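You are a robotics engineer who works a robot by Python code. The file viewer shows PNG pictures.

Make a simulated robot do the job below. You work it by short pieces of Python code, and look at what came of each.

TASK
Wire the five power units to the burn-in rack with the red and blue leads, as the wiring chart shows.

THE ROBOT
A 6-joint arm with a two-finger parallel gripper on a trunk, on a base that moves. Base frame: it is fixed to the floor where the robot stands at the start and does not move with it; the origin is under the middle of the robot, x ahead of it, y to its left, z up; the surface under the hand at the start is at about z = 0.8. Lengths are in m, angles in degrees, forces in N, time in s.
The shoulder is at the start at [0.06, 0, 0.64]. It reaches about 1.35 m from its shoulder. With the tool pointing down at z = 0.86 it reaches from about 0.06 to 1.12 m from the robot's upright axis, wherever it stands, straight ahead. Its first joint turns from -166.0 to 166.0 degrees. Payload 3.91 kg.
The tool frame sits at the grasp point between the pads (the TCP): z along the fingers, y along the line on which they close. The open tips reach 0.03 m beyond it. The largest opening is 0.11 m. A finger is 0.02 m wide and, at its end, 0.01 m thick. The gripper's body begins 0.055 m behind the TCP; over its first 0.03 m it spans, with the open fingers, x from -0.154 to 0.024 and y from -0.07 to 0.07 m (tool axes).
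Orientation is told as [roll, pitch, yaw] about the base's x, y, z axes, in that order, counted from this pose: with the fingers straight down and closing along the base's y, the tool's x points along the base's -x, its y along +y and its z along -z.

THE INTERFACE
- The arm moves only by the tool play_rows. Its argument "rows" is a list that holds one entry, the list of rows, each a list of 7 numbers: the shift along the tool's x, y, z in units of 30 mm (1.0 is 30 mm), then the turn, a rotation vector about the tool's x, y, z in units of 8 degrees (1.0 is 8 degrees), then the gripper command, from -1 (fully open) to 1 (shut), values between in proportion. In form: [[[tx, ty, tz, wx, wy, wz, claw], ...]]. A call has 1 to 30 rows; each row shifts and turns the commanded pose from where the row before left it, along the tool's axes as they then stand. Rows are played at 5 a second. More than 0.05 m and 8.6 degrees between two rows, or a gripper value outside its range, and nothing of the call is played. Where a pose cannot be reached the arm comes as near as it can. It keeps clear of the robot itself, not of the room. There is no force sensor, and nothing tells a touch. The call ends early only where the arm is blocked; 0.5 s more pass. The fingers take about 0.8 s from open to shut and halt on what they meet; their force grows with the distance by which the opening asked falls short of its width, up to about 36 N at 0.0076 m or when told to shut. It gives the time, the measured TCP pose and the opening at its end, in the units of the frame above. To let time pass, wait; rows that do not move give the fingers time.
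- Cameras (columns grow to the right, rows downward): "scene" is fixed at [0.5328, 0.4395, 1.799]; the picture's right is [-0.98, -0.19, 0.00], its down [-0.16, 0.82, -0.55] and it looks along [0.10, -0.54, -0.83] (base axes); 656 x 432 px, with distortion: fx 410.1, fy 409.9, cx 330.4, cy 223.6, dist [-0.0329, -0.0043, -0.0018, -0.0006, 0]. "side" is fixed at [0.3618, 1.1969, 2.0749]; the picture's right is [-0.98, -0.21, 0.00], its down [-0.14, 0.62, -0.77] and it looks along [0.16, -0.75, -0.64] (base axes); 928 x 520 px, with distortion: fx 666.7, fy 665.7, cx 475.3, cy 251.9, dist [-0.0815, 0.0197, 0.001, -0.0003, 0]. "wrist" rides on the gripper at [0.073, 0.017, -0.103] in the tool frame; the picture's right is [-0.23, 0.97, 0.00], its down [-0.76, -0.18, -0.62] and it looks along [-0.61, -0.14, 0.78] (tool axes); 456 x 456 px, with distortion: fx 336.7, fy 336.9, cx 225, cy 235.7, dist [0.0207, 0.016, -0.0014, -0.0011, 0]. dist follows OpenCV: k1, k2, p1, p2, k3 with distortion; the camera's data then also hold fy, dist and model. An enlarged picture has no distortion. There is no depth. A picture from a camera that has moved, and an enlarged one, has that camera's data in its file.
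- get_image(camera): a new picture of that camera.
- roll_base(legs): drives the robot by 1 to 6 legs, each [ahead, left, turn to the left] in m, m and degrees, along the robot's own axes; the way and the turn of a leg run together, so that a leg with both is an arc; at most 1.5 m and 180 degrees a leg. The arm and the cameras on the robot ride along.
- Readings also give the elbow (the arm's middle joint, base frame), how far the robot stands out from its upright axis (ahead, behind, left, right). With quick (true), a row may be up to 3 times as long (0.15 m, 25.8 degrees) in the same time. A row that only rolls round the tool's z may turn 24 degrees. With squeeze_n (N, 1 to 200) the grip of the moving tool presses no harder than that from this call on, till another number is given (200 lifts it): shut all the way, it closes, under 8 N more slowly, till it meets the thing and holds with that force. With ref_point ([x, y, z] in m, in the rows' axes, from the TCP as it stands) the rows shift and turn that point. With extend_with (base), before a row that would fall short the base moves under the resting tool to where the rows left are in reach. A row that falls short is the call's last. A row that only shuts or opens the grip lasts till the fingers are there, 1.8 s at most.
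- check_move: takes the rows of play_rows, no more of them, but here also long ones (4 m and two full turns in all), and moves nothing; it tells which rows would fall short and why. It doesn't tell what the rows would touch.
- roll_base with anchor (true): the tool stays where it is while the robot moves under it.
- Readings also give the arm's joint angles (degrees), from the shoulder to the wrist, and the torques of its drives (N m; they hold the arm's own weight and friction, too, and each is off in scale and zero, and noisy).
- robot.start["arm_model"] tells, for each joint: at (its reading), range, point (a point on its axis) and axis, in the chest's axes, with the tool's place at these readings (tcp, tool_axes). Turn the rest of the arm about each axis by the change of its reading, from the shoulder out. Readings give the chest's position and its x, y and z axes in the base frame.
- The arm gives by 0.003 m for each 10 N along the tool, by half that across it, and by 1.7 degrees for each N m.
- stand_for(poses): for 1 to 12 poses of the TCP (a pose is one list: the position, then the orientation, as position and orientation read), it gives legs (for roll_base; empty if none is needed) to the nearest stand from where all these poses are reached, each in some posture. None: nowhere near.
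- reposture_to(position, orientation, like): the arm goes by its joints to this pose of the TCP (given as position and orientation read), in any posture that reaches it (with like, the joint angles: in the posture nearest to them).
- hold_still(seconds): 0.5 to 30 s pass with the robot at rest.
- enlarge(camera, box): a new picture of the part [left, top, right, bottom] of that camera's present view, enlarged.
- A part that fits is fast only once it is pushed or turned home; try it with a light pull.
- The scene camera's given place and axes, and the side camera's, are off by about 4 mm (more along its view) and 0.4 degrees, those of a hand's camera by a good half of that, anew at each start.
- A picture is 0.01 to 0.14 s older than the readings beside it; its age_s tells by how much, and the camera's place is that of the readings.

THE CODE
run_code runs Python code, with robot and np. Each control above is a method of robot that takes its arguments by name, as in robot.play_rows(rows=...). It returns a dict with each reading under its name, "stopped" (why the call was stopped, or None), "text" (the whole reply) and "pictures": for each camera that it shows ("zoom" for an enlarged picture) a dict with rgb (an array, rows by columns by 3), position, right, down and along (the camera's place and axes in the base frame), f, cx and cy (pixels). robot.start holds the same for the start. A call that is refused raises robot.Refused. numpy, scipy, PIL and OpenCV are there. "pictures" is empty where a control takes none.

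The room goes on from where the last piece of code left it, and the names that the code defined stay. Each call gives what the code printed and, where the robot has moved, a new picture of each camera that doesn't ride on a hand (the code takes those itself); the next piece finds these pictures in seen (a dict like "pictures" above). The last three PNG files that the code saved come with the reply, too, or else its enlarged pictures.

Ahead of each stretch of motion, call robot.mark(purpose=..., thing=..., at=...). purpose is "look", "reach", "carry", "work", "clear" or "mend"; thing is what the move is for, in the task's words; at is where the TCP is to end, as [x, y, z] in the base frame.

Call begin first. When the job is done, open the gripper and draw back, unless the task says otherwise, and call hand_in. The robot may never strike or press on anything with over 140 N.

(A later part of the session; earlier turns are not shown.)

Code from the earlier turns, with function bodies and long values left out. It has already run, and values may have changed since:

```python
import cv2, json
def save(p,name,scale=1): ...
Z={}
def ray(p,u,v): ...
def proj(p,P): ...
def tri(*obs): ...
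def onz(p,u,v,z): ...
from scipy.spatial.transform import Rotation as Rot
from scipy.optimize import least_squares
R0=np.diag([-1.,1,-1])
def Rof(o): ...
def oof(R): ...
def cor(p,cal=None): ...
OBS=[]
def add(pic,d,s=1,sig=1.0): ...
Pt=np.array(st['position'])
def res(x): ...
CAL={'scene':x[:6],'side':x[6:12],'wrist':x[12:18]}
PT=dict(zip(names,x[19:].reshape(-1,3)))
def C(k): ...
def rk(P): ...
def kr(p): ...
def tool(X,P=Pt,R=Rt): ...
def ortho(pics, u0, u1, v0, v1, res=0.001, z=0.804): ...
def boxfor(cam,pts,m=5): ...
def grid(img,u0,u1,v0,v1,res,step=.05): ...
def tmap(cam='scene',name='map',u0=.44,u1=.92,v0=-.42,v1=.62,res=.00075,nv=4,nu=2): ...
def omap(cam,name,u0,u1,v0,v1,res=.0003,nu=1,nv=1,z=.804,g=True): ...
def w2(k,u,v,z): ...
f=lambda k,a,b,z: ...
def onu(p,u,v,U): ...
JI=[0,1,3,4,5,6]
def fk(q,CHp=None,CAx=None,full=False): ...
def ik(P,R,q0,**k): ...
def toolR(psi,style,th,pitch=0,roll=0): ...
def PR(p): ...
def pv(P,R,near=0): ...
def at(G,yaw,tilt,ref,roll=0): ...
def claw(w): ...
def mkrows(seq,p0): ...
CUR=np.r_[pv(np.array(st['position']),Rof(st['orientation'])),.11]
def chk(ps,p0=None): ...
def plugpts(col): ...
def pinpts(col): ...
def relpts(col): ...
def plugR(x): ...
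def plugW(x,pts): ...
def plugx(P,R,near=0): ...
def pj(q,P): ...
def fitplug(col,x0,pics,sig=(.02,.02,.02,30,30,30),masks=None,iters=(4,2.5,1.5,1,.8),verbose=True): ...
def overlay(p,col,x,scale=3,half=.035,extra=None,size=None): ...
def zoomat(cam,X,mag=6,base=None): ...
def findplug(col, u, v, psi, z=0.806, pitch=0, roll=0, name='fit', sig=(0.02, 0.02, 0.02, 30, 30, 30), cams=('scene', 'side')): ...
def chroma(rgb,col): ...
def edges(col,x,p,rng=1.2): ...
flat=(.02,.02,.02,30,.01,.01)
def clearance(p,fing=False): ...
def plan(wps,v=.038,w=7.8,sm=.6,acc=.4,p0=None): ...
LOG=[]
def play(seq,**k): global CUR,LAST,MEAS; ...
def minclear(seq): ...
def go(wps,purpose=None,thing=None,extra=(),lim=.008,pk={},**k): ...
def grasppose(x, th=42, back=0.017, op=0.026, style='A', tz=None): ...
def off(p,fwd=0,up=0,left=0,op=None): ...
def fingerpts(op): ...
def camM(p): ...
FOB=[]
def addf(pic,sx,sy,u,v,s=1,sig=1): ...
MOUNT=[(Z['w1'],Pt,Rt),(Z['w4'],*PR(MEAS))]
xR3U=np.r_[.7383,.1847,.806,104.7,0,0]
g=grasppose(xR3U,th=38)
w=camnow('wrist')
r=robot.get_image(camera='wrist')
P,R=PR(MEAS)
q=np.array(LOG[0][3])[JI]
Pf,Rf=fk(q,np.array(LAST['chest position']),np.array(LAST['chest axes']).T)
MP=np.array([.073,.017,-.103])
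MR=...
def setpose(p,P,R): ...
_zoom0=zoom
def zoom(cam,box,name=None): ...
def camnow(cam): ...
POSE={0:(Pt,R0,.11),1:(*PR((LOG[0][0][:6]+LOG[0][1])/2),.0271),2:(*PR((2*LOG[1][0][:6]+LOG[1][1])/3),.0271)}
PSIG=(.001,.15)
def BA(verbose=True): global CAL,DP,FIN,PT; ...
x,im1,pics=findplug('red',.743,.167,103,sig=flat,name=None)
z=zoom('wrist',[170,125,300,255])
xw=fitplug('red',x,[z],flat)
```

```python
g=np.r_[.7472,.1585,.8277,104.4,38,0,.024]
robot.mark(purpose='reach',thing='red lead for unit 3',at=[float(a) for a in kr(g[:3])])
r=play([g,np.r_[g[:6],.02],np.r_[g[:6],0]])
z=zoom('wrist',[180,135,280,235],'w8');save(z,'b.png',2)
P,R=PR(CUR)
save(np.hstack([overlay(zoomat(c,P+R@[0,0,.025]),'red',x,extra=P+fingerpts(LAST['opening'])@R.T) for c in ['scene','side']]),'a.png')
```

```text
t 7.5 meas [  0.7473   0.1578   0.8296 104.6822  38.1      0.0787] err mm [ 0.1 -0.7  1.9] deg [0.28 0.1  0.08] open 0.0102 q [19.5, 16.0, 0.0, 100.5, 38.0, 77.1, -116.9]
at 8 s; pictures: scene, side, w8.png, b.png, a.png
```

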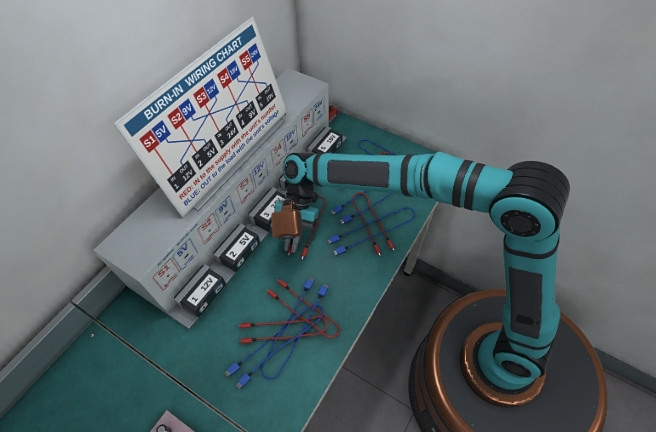

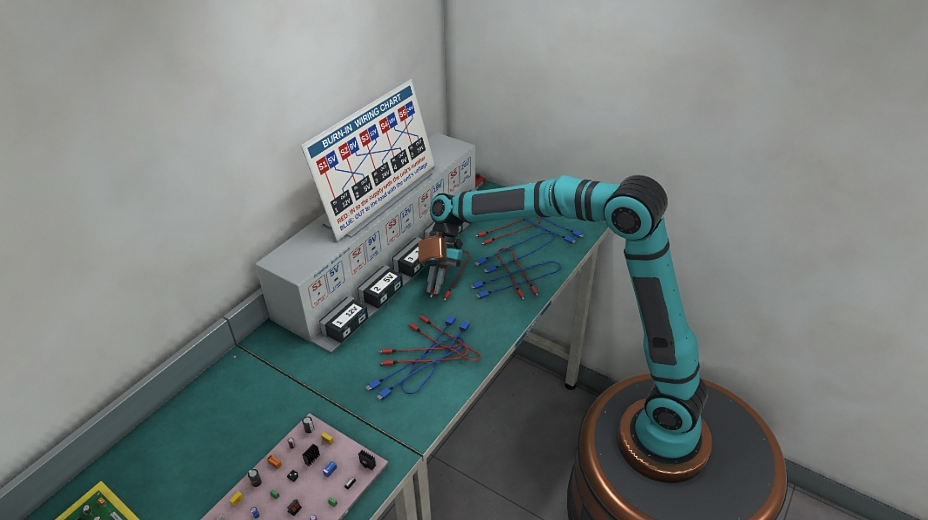

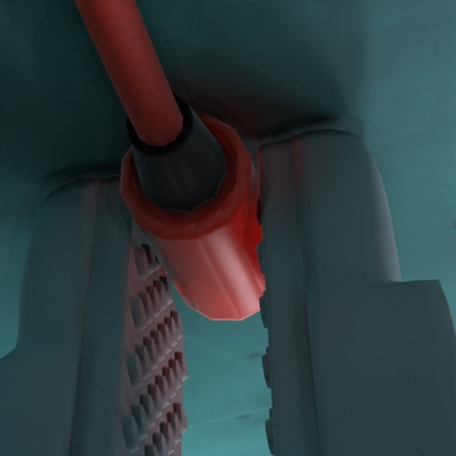

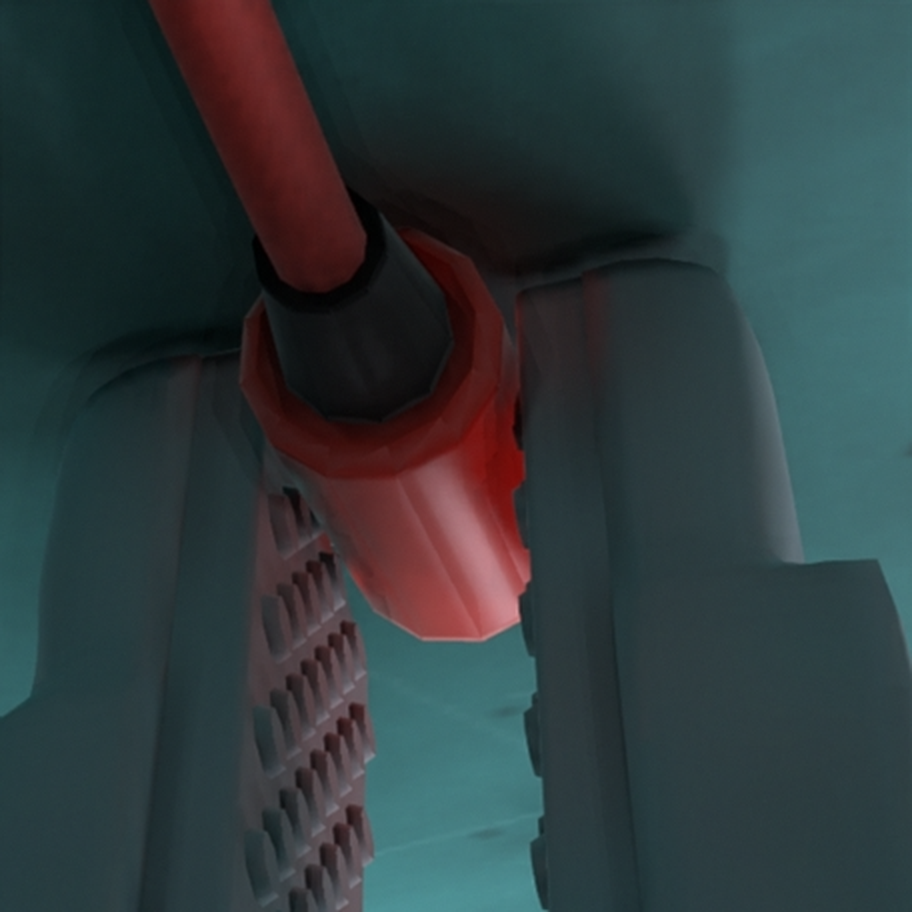

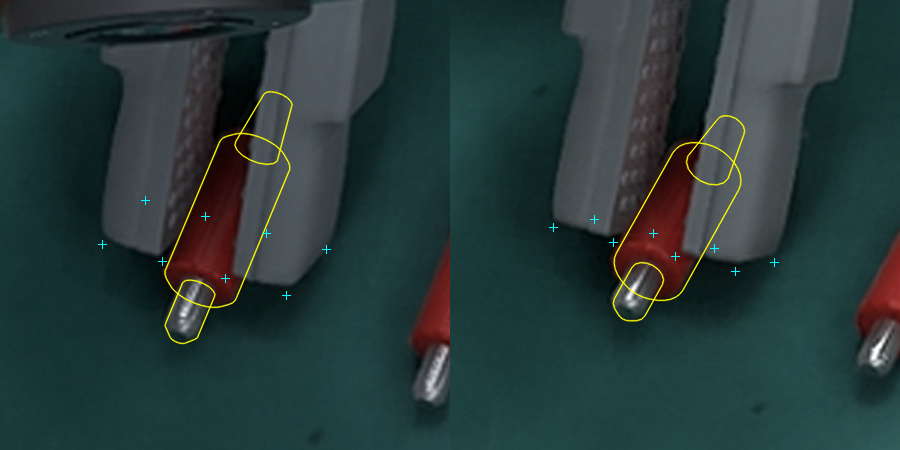

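```python
def fingermask(p,op,grow=.0007):
    q=cor(p);P,R=PR(p.get('cur',CUR));m=np.zeros(p['rgb'].shape[:2],np.uint8);cy=(q['position']-P)@R[:,1]
    for s in ([1] if p['cam']=='wrist' else [np.sign(cy)]):
        for z0,z1,t in [(.03,.01,.011),(.01,-.05,.018)]:
            pts=np.array([[x,s*y,z] for x in(-.01-grow,.01+grow) for y in(op/2-grow,op/2+t+grow) for z in(z0+grow,z1)])
            cv2.fillConvexPoly(m,cv2.convexHull(pj(q,P+pts@R.T).astype(np.int32)),1)
    return m
def inhand(col,H0,name='h',sig=(.003,.001,.002,1,5,1.5),extra=(),box=[180,125,290,235]):
    # H: plug pose (P,R) in the tool frame
    P,R=PR(CUR);x0=plugx(P+R@H0[0],R@H0[1]);z=zoom('wrist',box);op=LAST['opening']
    pics=[z]+[zoomat(c,kr(x0[:3])) for c in extra]
    x=fitplug(col,x0,pics,sig,masks=[fingermask(p,op) for p in pics],iters=(2,1.5,1,.7))
    H=((kr(x[:3])-P)@R,R.T@plugR(x));print('in tool',H[0],'axis',H[1][:,0],'tilt %.1f'%np.degrees(np.arcsin(H[1][2,0])))
    im=np.hstack([overlay(p,col,x,half=.018) for p in pics])
    if name: save(im,name+'.png')
    return H,x,im
CUR[2]+=.0016
P,R=PR(CUR);xp=np.r_[.7404,.1852,.8053,104.4,0,0];H=((kr(xp[:3])-P)@R,R.T@plugR(xp));print(H[0])
H,x,_=inhand('red',H,sig=(.001,.002,.001,1,1,1))
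def toolfor(x,H,near=0,op=0):
    R=plugR(x)@H[1].T;P=kr(x[:3])-R@H[0];return np.r_[pv(P,R,near),op]
SOCK={}
for i in range(5):
    SOCK['S%d'%(i+1)]=np.array([.8998,.439-.15*i,.9286]);SOCK['L%d'%(i+1)]=np.array([.8998,.374-.15*i,.928])
    SOCK['I%d'%(i+1)]=np.array([.8248,.4366-.15*i,.8286]);SOCK['O%d'%(i+1)]=np.array([.8248,.3766-.15*i,.8286])
pre=toolfor(np.r_[SOCK['I3']+[-.042,-.004,0],0,0,0],H);print(pre)
c=np.r_[CUR[:6],0]
r=go([off(c,0,.022),pre+[-.003,.005,.004,20,0,0,0],pre],'carry','red lead to unit 3 IN',v=.025,lim=.002)
w=camnow('wrist');save(w,'w.png',2)
H,x,_=inhand('red',H)
```

```text
[-0.0069 -0.0001  0.0359]
red [  0.7403   0.1869   0.8043 104.4333  -0.0199  -0.    ] n [34] med 0.8
in tool [-0.0076 -0.0004  0.0376] axis [-0.7878  0.0006  0.6159] tilt 38.0
[ 0.7536  0.133   0.8536 -0.0333 38.0199  0.      0.    ]
16 rows {'table': 0.067, 'wall': 0.343, 'units': 0.01, 'rack': 0.048, 'chart': 0.076} {'table': 0.0091, 'units': 0.044, 'rack': 0.119}
t 11.2 meas [ 0.7535  0.1335  0.8538 -0.0263 38.1007 -0.3148] err mm [-0.1  0.5  0.2] deg [ 0.01  0.08 -0.31] open 0.0102 q [9.5, 2.4, 0.0, 115.1, -16.6, 25.7, 23.7]
red [ 0.7813  0.133   0.8293  0.6153  1.0414 -0.    ] n [39] med 0.68
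in tool [-0.0069 -0.      0.0362] axis [-0.7988  0.0113  0.6015] tilt 37.0
at 11 s; pictures: scene, side, w.png, h.png
```

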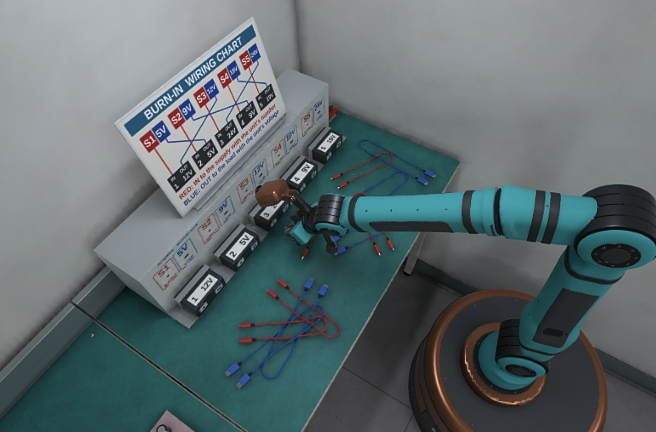

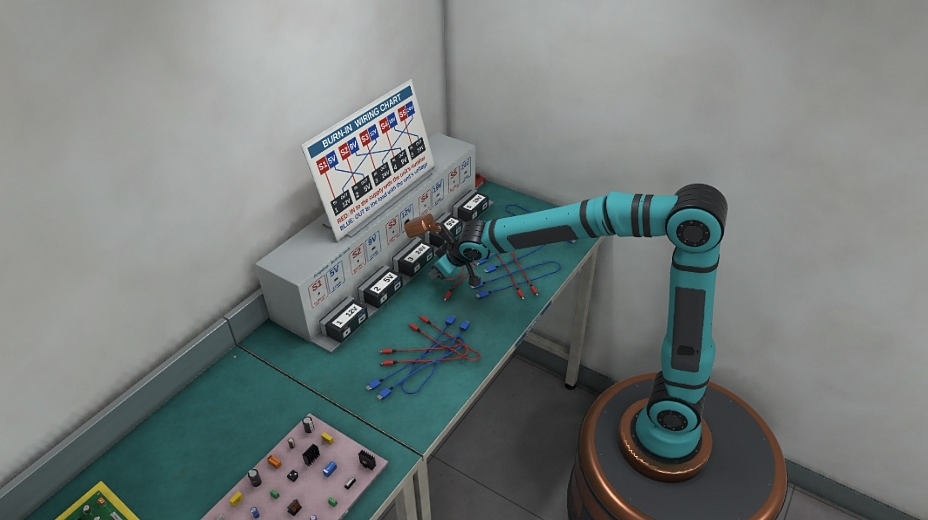

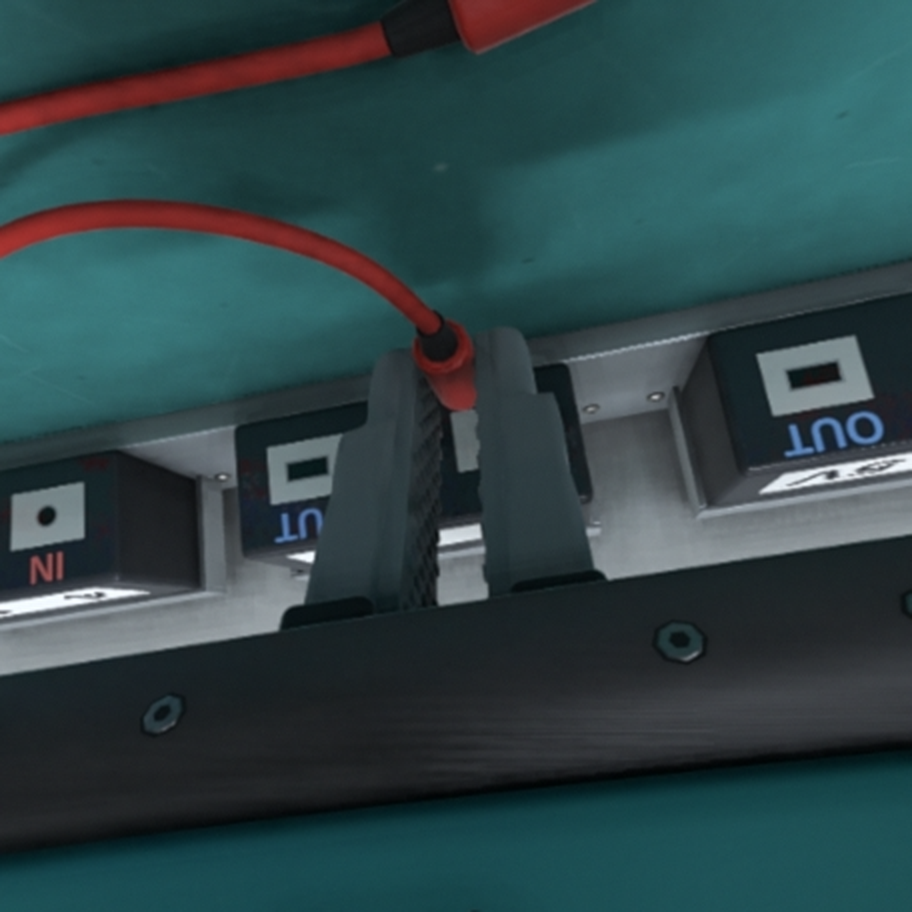

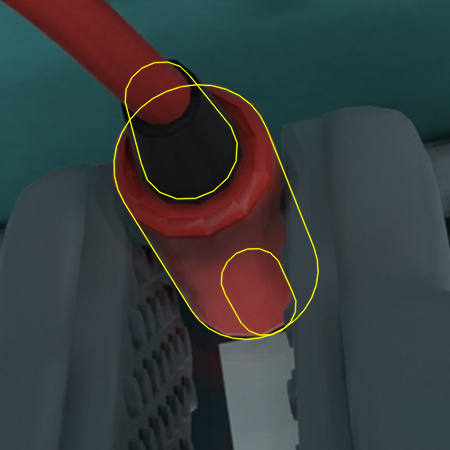

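```python
def face(p,U,vc,zc,hw=.02,hh=.015,res=.0001):
    q=cor(p);vs=vc+np.arange(hw,-hw-res/2,-res);zs=zc+np.arange(hh,-hh-res/2,-res);V,Zz=np.meshgrid(vs,zs)
    uv=pj(q,kr(np.stack([np.full(V.size,U),V.ravel(),Zz.ravel()],1)))
    return cv2.remap(p['rgb'],uv[:,0].reshape(V.shape).astype(np.float32),uv[:,1].reshape(V.shape).astype(np.float32),cv2.INTER_CUBIC),vs,zs
def hole(n,base,mag=6):
    s=SOCK[n];uv=proj(cor(base),kr(s))
    if not(8<uv[0]<448 and 8<uv[1]<448): return None
    p=zoomat('wrist',kr(s),mag,base);im,vs,zs=face(p,*s);g=cv2.GaussianBlur(im.astype(np.float32).mean(2),(0,0),1)
    h,w=g.shape;c=g[h//2-55:h//2+56,w//2-110:w//2+111];lo,hi=np.percentile(c,4),np.percentile(c,75)
    m=(g<(lo+hi)/2).astype(np.uint8);nl,lab,stt,cen=cv2.connectedComponentsWithStats(m,connectivity=4);best=None
    ew,eh=(68,68) if n[0] in 'IS' else (138,58)
    for i in range(1,nl):
        x,y,a,b,ar=stt[i]
        if abs(a-ew)<14 and abs(b-eh)<14 and np.hypot(*(cen[i]-[w//2,h//2]))<60:
            cs=cv2.findContours((lab==i).astype(np.uint8),cv2.RETR_EXTERNAL,cv2.CHAIN_APPROX_NONE)[0];M=cv2.moments(cv2.convexHull(cs[0]));best=(M['m10']/M['m00'],M['m01']/M['m00'],a,b)
    cv2.drawMarker(im,(w//2,h//2),(0,255,255),cv2.MARKER_CROSS,15,1);cv2.putText(im,n,(3,15),0,.5,(255,255,0))
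    if best is None: return dict(im=im,X=None)
    cv2.drawMarker(im,(int(round(best[0])),int(round(best[1]))),(255,0,0),cv2.MARKER_TILTED_CROSS,9,1)
    X=np.array([s[0],vs[0]-best[0]*1e-4,zs[0]-best[1]*1e-4]);return dict(im=im,X=X,p=p,size=best[2:],uv=pj(cor(p),kr(X)))
HL=[]
def holes(ns,base=None,name='f'):
    base=base or camnow('wrist');out={};ims=[]
    for n in ns:
        h=hole(n,base)
        if h is None: continue
        ims.append(h['im'])
        if h['X'] is not None: out[n]=h;print(n,'off mm',((h['X']-SOCK[n])*1e3).round(2),h['size'])
    if name and ims: save(np.hstack(ims),name+'.png')
    HL.append(out);return out
o=holes(['O2','I3','O3','I4'],w)
P,R=PR(CUR)
H2,x2,im=inhand('red',H,extra=('scene','side'))
```

```text
O2 off mm [ 0.   -0.54  0.83] (np.int32(134), np.int32(58))
O3 off mm [ 0.   -0.24 -0.15] (np.int32(135), np.int32(58))
I4 off mm [ 0.   -0.38 -0.74] (np.int32(69), np.int32(68))
red [ 0.7798  0.1332  0.8297  0.3217 -0.0845  0.    ] n [38, 6, 10] med 0.68
in tool [-0.006   0.0001  0.0349] axis [-0.7869  0.0062  0.6171] tilt 38.1
at 11 s; pictures: f.png, h.png
```

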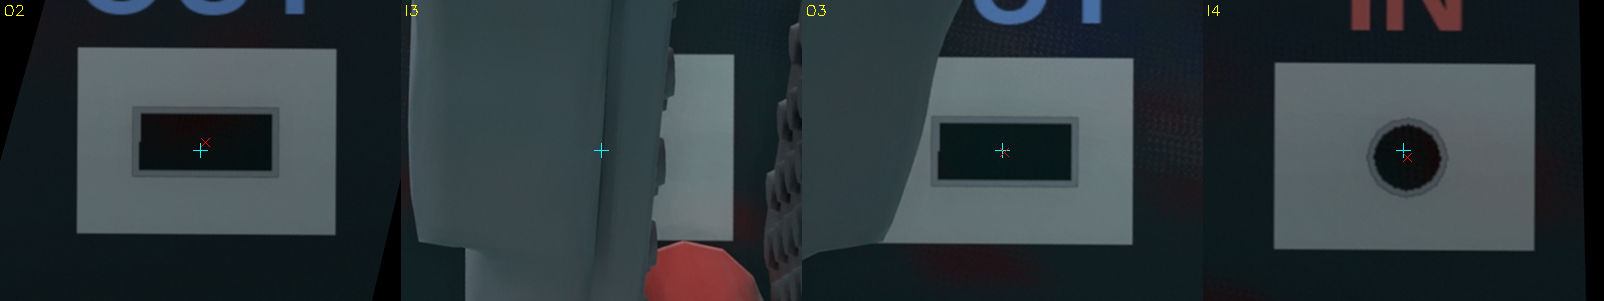

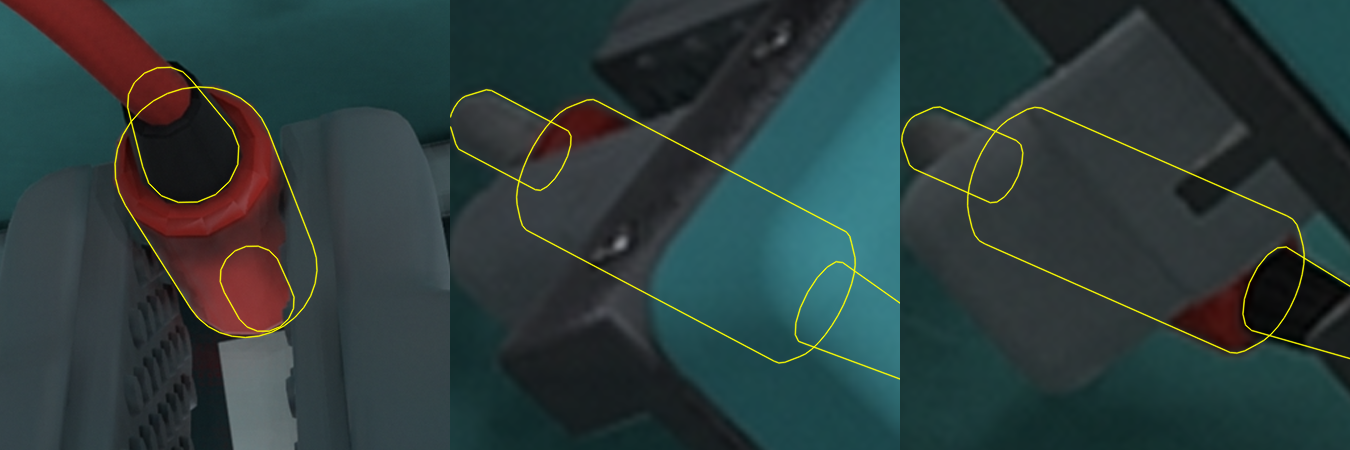

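```python
xh=np.r_[.7805,.1331,.8295,.3,.2,0];P,R=PR(CUR);H=((kr(xh[:3])-P)@R,R.T@plugR(xh))
tgt=SOCK['I3']+[0,-.00035,.00025]
p1=toolfor(np.r_[tgt+[-.012,0,0],0,0,0],H);print(p1)
r=go([p1],'carry','red lead to unit 3 IN',v=.015)
w=camnow('wrist');o=holes(['O2','I3','O3','I4'],w)
H2,x2,im=inhand('red',H,extra=('scene','side'))
P,R=PR(CUR);xh=plugx(P+R@H[0],R@H[1])
save(np.hstack([overlay(zoomat(c,kr(xh[:3])),'red',np.r_[xh[0]+.0,xh[1:]],half=.035,extra=kr(tgt),size=600) for c in ['scene','side']]),'a.png')
```

```text
[ 0.786   0.1363  0.853  -0.3333 37.8199 -0.0011  0.    ]
4 rows {'table': 0.082, 'wall': 0.462, 'units': 0.054, 'rack': 0.03, 'chart': 0.058} {'table': 0.0232, 'units': 0.0117, 'rack': 0.0867}
t 12.4 meas [ 0.7848  0.1362  0.8544 -0.0263 38.1007 -0.3148] err mm [-1.2 -0.1  1.4] deg [ 0.31  0.28 -0.31] open 0.0102 q [9.7, 5.4, 0.0, 111.7, -15.9, 26.0, 22.8]
O2 off mm [ 0.   -1.62  1.53] (np.int32(133), np.int32(58))
O3 off mm [ 0.   -1.23  0.29] (np.int32(135), np.int32(59))
red [ 0.812   0.1367  0.8292  0.9589  0.0575 -0.    ] n [38, 6, 11] med 0.99
in tool [-0.006   0.0006  0.0347] axis [-0.7904  0.0226  0.6122] tilt 37.8
at 12 s; pictures: scene, side, f.png, h.png, a.png
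```

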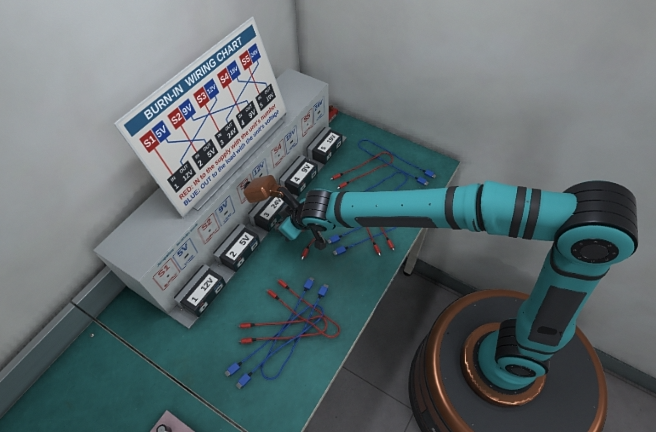

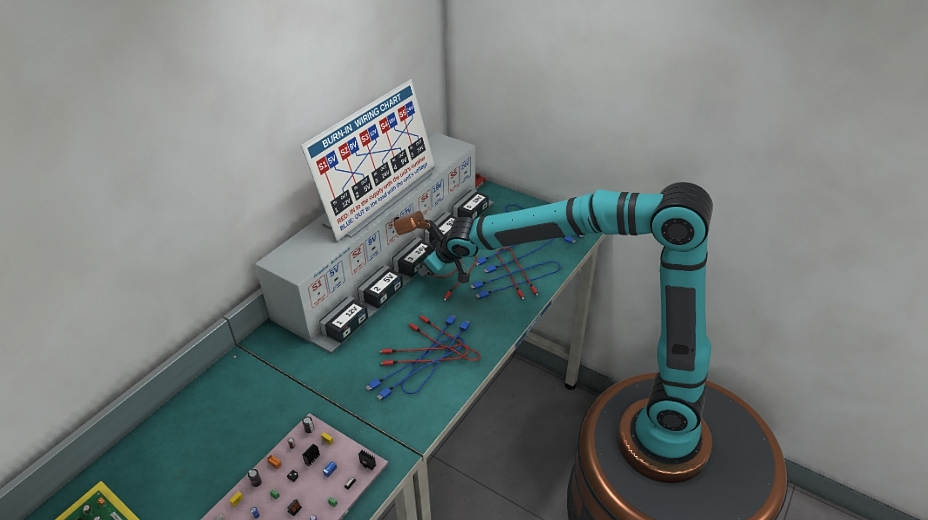

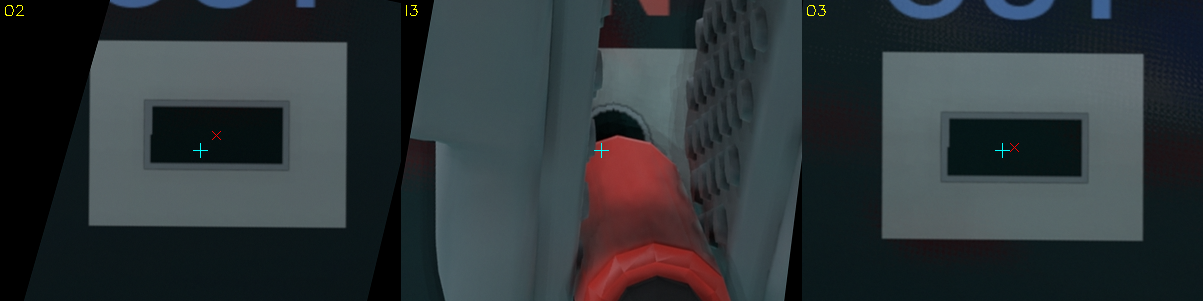

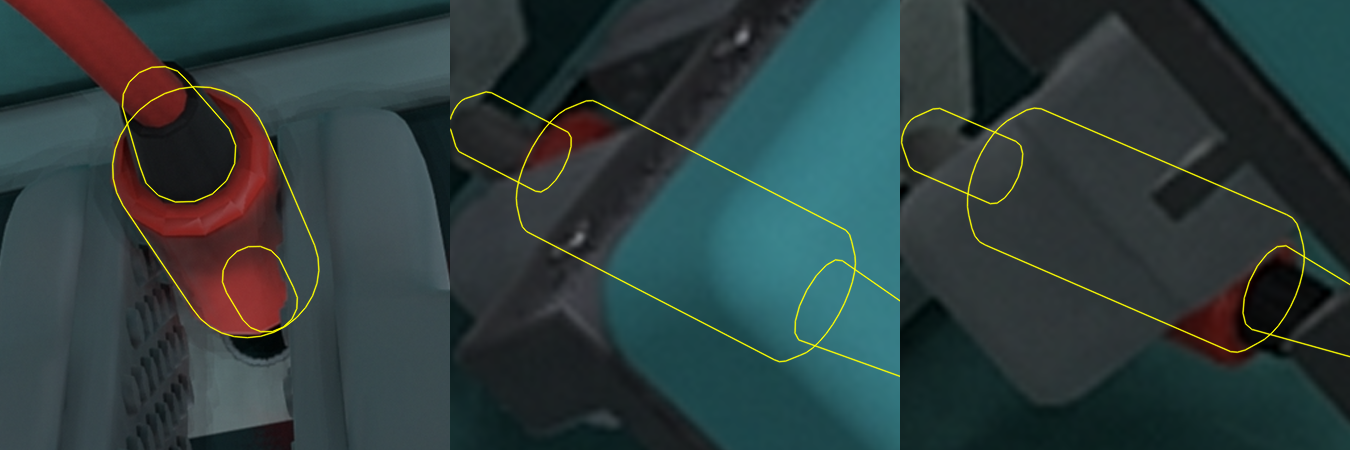

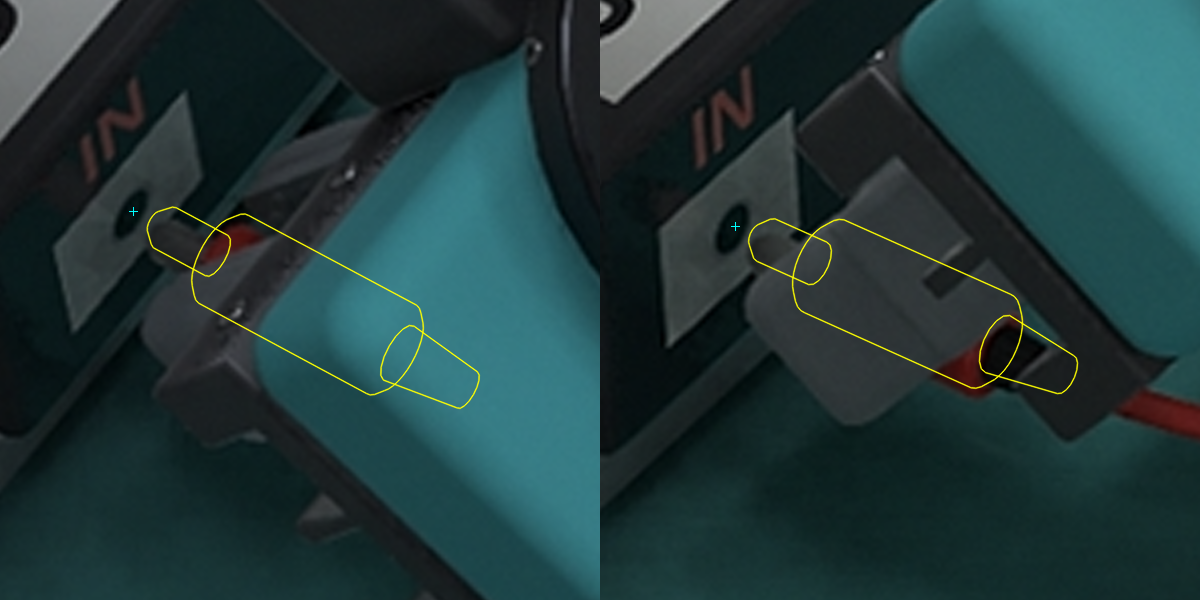

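```python
c=CUR.copy();d=np.array([0,-.0012,.0004,0,0,0,0]);U=np.array([1,0,0,0,0,0,0.])
seq=[c+d+U*a for a in [.001,.0035,.007,.0105,.0135,.0145]]
robot.mark(purpose='work',thing='push red plug into unit 3 IN',at=[float(a) for a in kr(seq[-1][:3])])
r=play(seq);print(LOG[-2][4],LOG[-1][4])
w=camnow('wrist');o=holes(['O2','I3','O3','I4'],w)
H2,x2,im=inhand('red',H)
xs=np.r_[SOCK['I3'],0,0,0]
save(np.hstack([overlay(zoomat(c,kr(xs[:3])),'red',xs,half=.035,size=600) for c in ['scene','side']]),'a.png')
```

```text
t 14.0 meas [ 0.7973  0.1358  0.8538 -0.3795 37.4     0.    ] err mm [-3.2  0.7  0.4] deg [-0.05 -0.42  0.  ] open 0.0102 q [10.0, 6.6, 0.0, 110.1, -14.6, 27.0, 21.8]
[2.03, -29.88, -1.72, -23.06, -0.52, -1.07, 0.15] [4.71, -29.67, -1.31, -26.62, -1.06, -2.33, 0.27]
O2 off mm [ 0.   -3.4   1.74] (np.int32(131), np.int32(56))
O3 off mm [0.   0.22 1.74] (np.int32(132), np.int32(56))
red [ 0.8263  0.1352  0.8295  0.1191 -0.4018  0.    ] n [39] med 0.58
in tool [-0.0057  0.0002  0.0348] axis [-0.7856  0.0079  0.6187] tilt 38.2
at 14 s; pictures: scene, side, f.png, h.png, a.png
```

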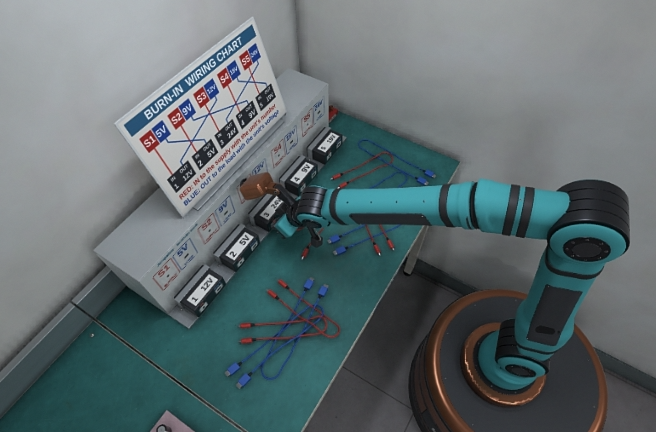

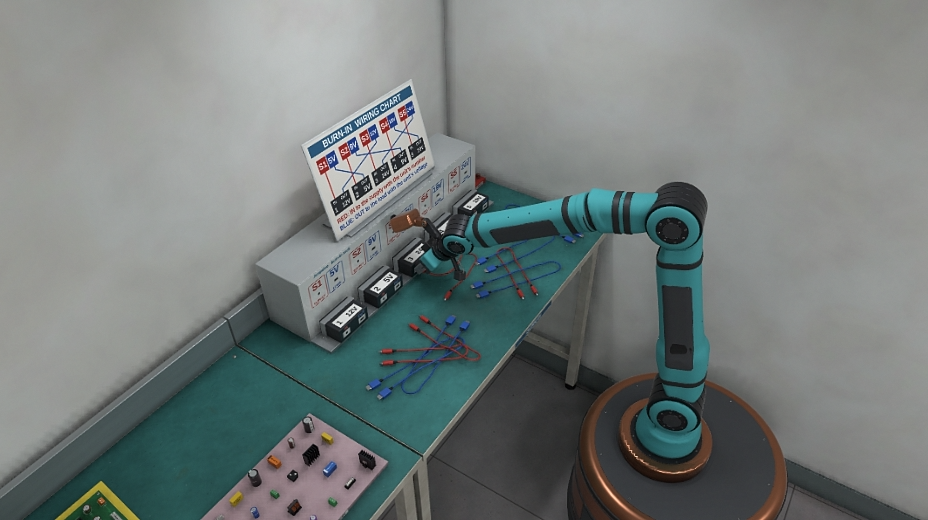

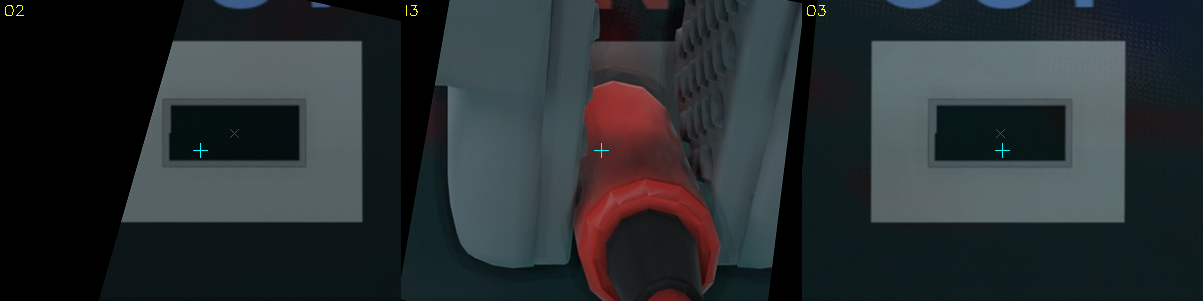

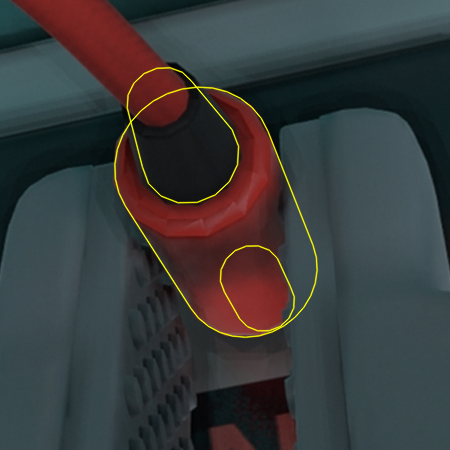

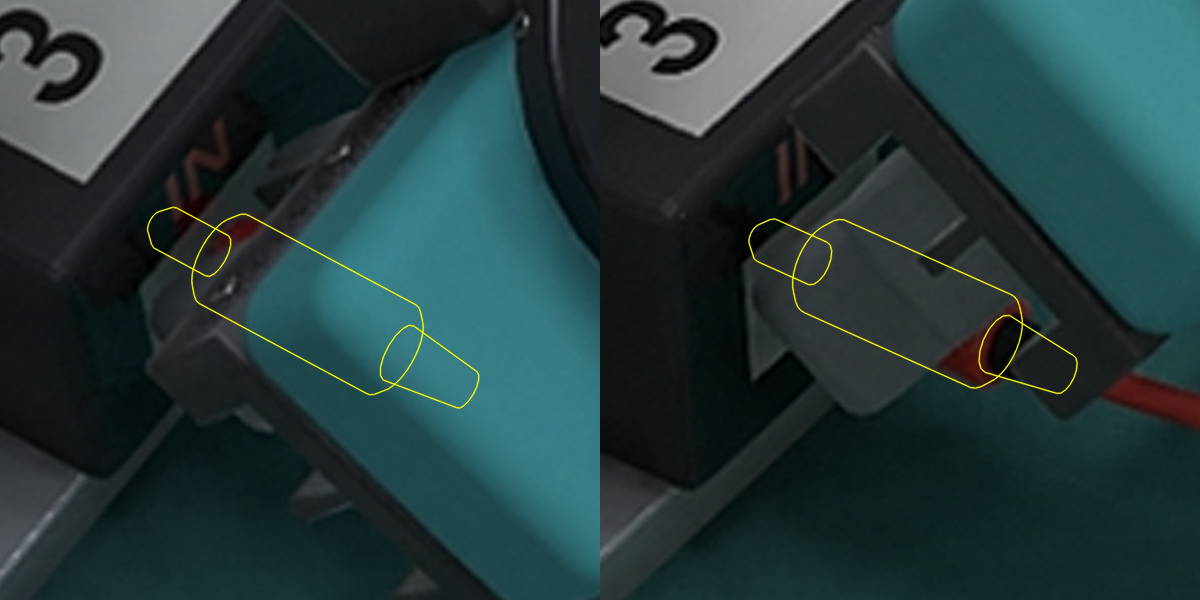

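```python
def pnp(o,rot=False):
    # shift of the hand (true - commanded) from the sockets seen
    def r(d):
        e=[]
        for n,h in o.items():
            q=cor(h['p']);P=kr(h['p']['cur'][:3]);dR=Rot.from_rotvec(kr(np.radians(d[3:]))).as_matrix();P=P+[0,0,-.025]
            q['position']=P+kr(d[:3])+dR@(q['position']-P)
            for a in('right','down','along'): q[a]=dR@q[a]
            e+=list((pj(q,kr(SOCK[n]))-h['uv'])/1.)
        return np.r_[e,d[:3]/.003,d[3:]/.3]
    s=least_squares(r,np.zeros(6),x_scale=[.001]*3+[.1]*3);print('hand shift mm',(s.x[:3]*1e3).round(2),'deg',s.x[3:].round(2),'res',abs(s.fun[:-6]).max().round(1));return s.x
for o in HL: pnp(o)
c=CUR.copy();seq=[c+U*a for a in [.0015,.003]]
r=play(seq);print(LOG[-2][4],LOG[-1][4])
w=camnow('wrist');o=holes(['O2','I3','O3','I4'],w);pnp(o)
H2,x2,im=inhand('red',H)
save(np.hstack([overlay(zoomat(c,kr(xs[:3])),'red',xs,half=.035,size=600) for c in ['scene','side']]),'a.png')
```

```text
hand shift mm [-0.32  0.11 -0.12] deg [-0.32  0.    0.16] res 0.1
hand shift mm [-0.39  1.21 -0.66] deg [-0.41  0.    0.16] res 0.2
hand shift mm [-3.62  1.62 -0.34] deg [0.01 0.   0.02] res 0.0
t 14.7 meas [ 0.7976  0.1356  0.8549 -0.1795 37.3     0.    ] err mm [-5.9  0.4  1.5] deg [ 0.15 -0.52  0.  ] open 0.0102 q [10.1, 6.8, 0.0, 109.8, -14.2, 27.2, 21.2]
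[4.71, -29.67, -1.31, -26.62, -1.06, -2.33, 0.27] [5.04, -28.62, -1.23, -29.38, -1.28, -3.56, 0.49]
O2 off mm [ 0.   -4.31  2.49] (np.int32(129), np.int32(55))
O3 off mm [0.   1.03 2.39] (np.int32(130), np.int32(55))
hand shift mm [-5.28  1.68 -0.37] deg [-0.02  0.    0.04] res 0.0
red [ 0.83    0.1349  0.8291 -0.0782 -0.0533  0.    ] n [38] med 0.54
in tool [-0.006  -0.      0.0354] axis [-0.7894  0.0045  0.6139] tilt 37.9
at 15 s; pictures: scene, side, f.png, h.png, a.png
```

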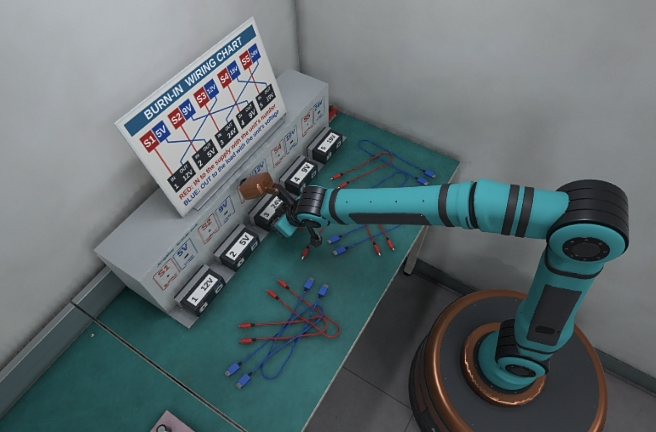

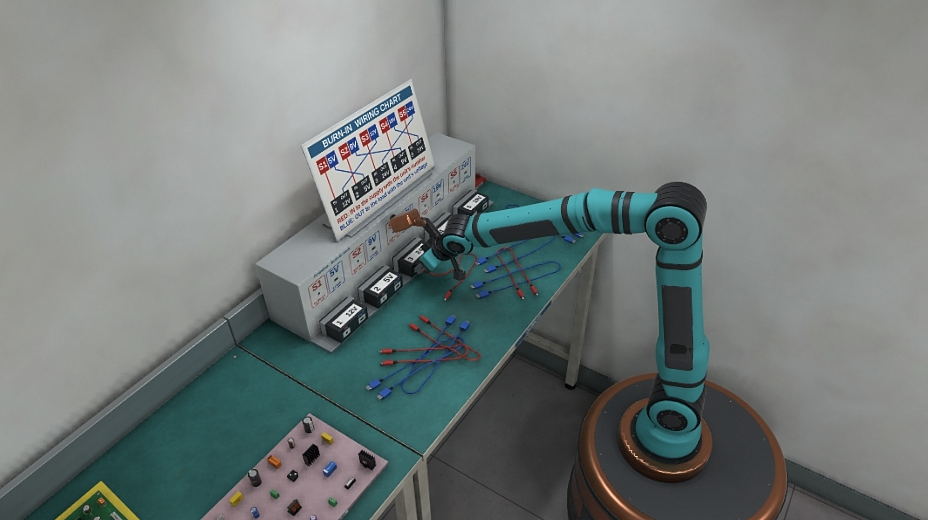

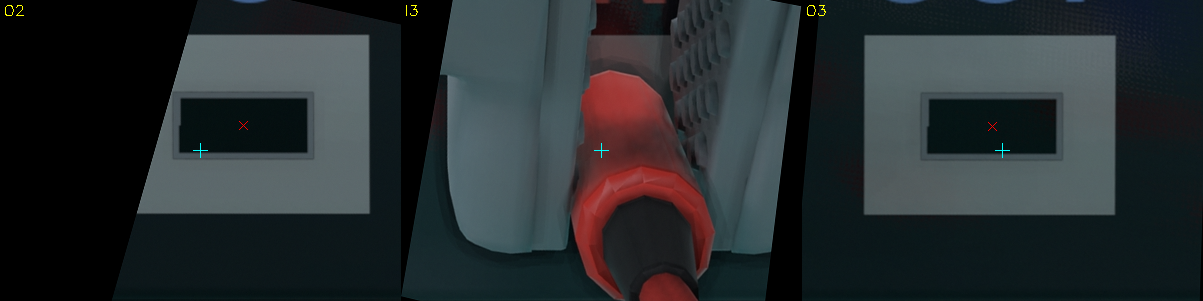

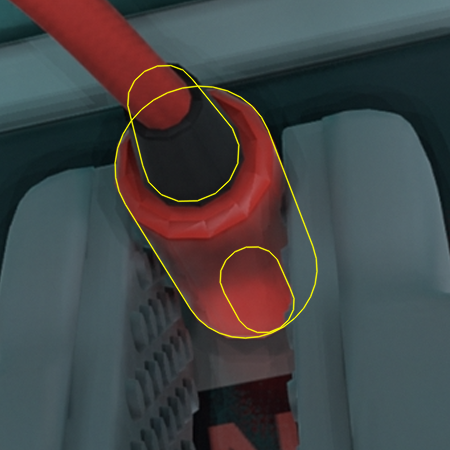

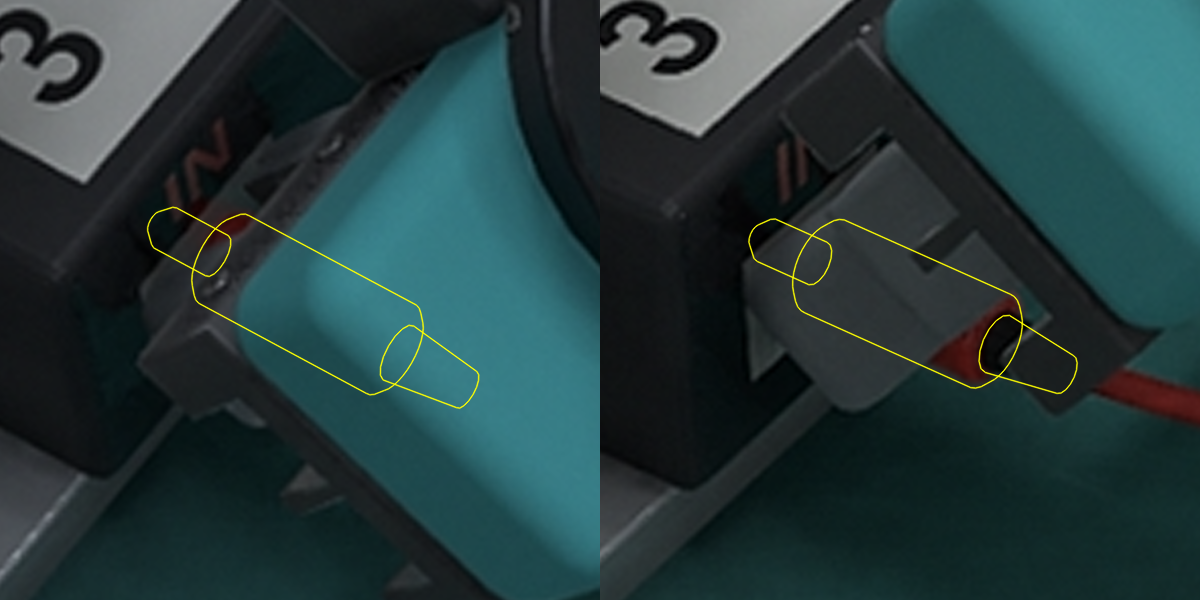

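```python
def shift(ns,name=None):
    o=holes(ns,name=name);return pnp(o)
c=CUR.copy();r=play([c+U*.002]);print(LOG[-1][4])
d=shift(['O2','O3']);print('TCP u',CUR[0]+d[0])
H2,x2,im=inhand('red',H)
save(np.hstack([overlay(zoomat(c,kr(xs[:3])),'red',xs,half=.035,size=600) for c in ['scene','side']]),'a.png')
```

```text
t 15.0 meas [ 0.7976  0.1356  0.8549 -0.1795 37.2     0.    ] err mm [-7.9  0.4  1.5] deg [ 0.15 -0.62  0.  ] open 0.0102 q [10.1, 6.8, 0.0, 109.8, -14.1, 27.3, 21.2]
[3.83, -27.0, -1.49, -31.58, -1.07, -4.33, 0.12]
O3 off mm [0.   2.06 3.09] (np.int32(129), np.int32(55))
hand shift mm [-1.58 -1.21 -2.44] deg [ 0.02  0.01 -0.02] res 0.0
TCP u 0.8038899239694971
red [ 0.832   0.1349  0.8291 -0.0521  0.0089  0.    ] n [38] med 0.41
in tool [-0.006  -0.      0.0355] axis [-0.79    0.0049  0.6131] tilt 37.8
at 15 s; pictures: scene, side, h.png, a.png
```

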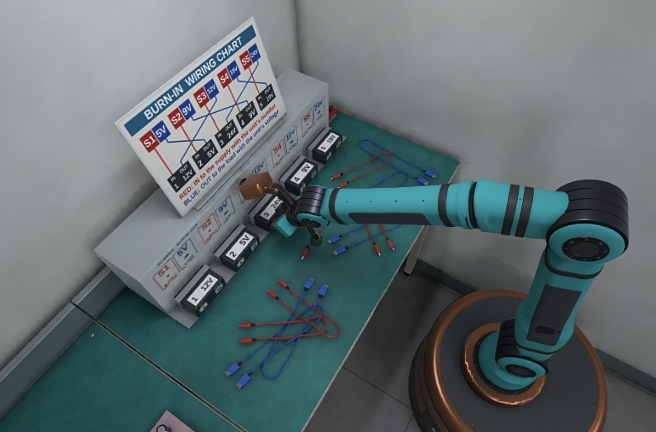

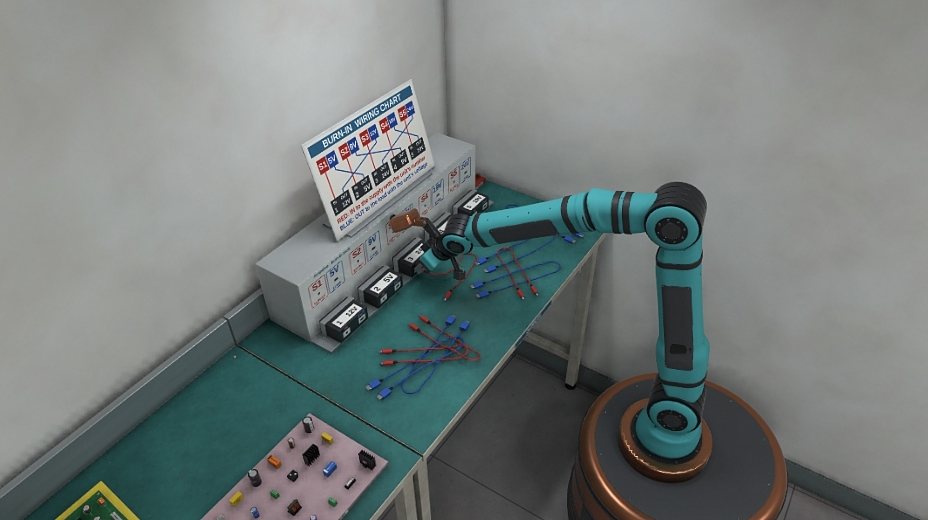

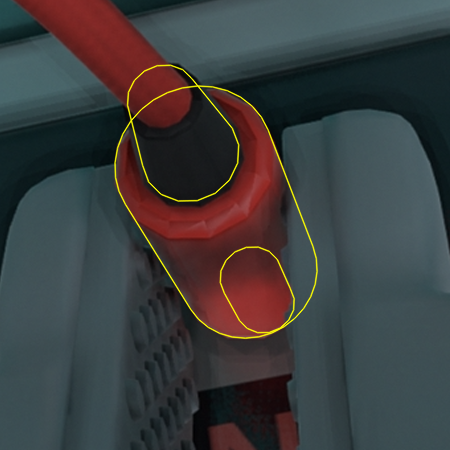

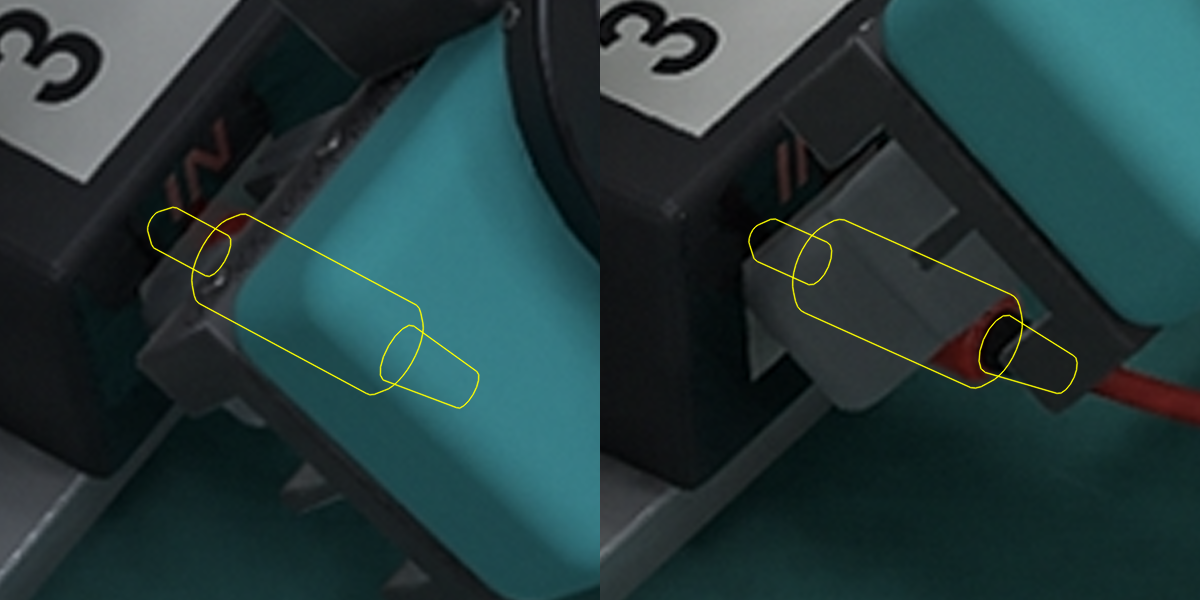

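```python
c=CUR.copy();r=play([c-U*.005,c-U*.009]);print(LOG[-1][4])
d=shift(['O2','O3'],'f');print('TCP u',CUR[0]+d[0])
H2,x2,im=inhand('red',H)
save(np.hstack([overlay(zoomat(c,kr(xs[:3])),'red',xs,half=.035,size=600) for c in ['scene','side']]),'a.png')
```

```text
t 15.6 meas [ 0.7972  0.1356  0.8545 -0.3181 37.9     0.0789] err mm [0.8 0.4 1.1] deg [0.02 0.08 0.08] open 0.0102 q [10.1, 6.5, 0.0, 110.3, -14.9, 26.3, 22.1]
[2.46, -30.22, -1.6, -22.15, -0.26, 0.17, -0.03]
O2 off mm [ 0.   -0.86 -0.3 ] (np.int32(134), np.int32(57))
O3 off mm [ 0.   -2.58 -0.26] (np.int32(136), np.int32(58))
hand shift mm [ 1.7   1.69 -0.39] deg [0.02 0.   0.01] res 0.0
TCP u 0.7981730822022494
red [0.8229 0.135  0.8292 0.115  0.2302 0.    ] n [38] med 0.45
in tool [-0.0061  0.0001  0.0353] axis [-0.7924  0.0078  0.61  ] tilt 37.6
at 16 s; pictures: scene, side, f.png, h.png, a.png
```

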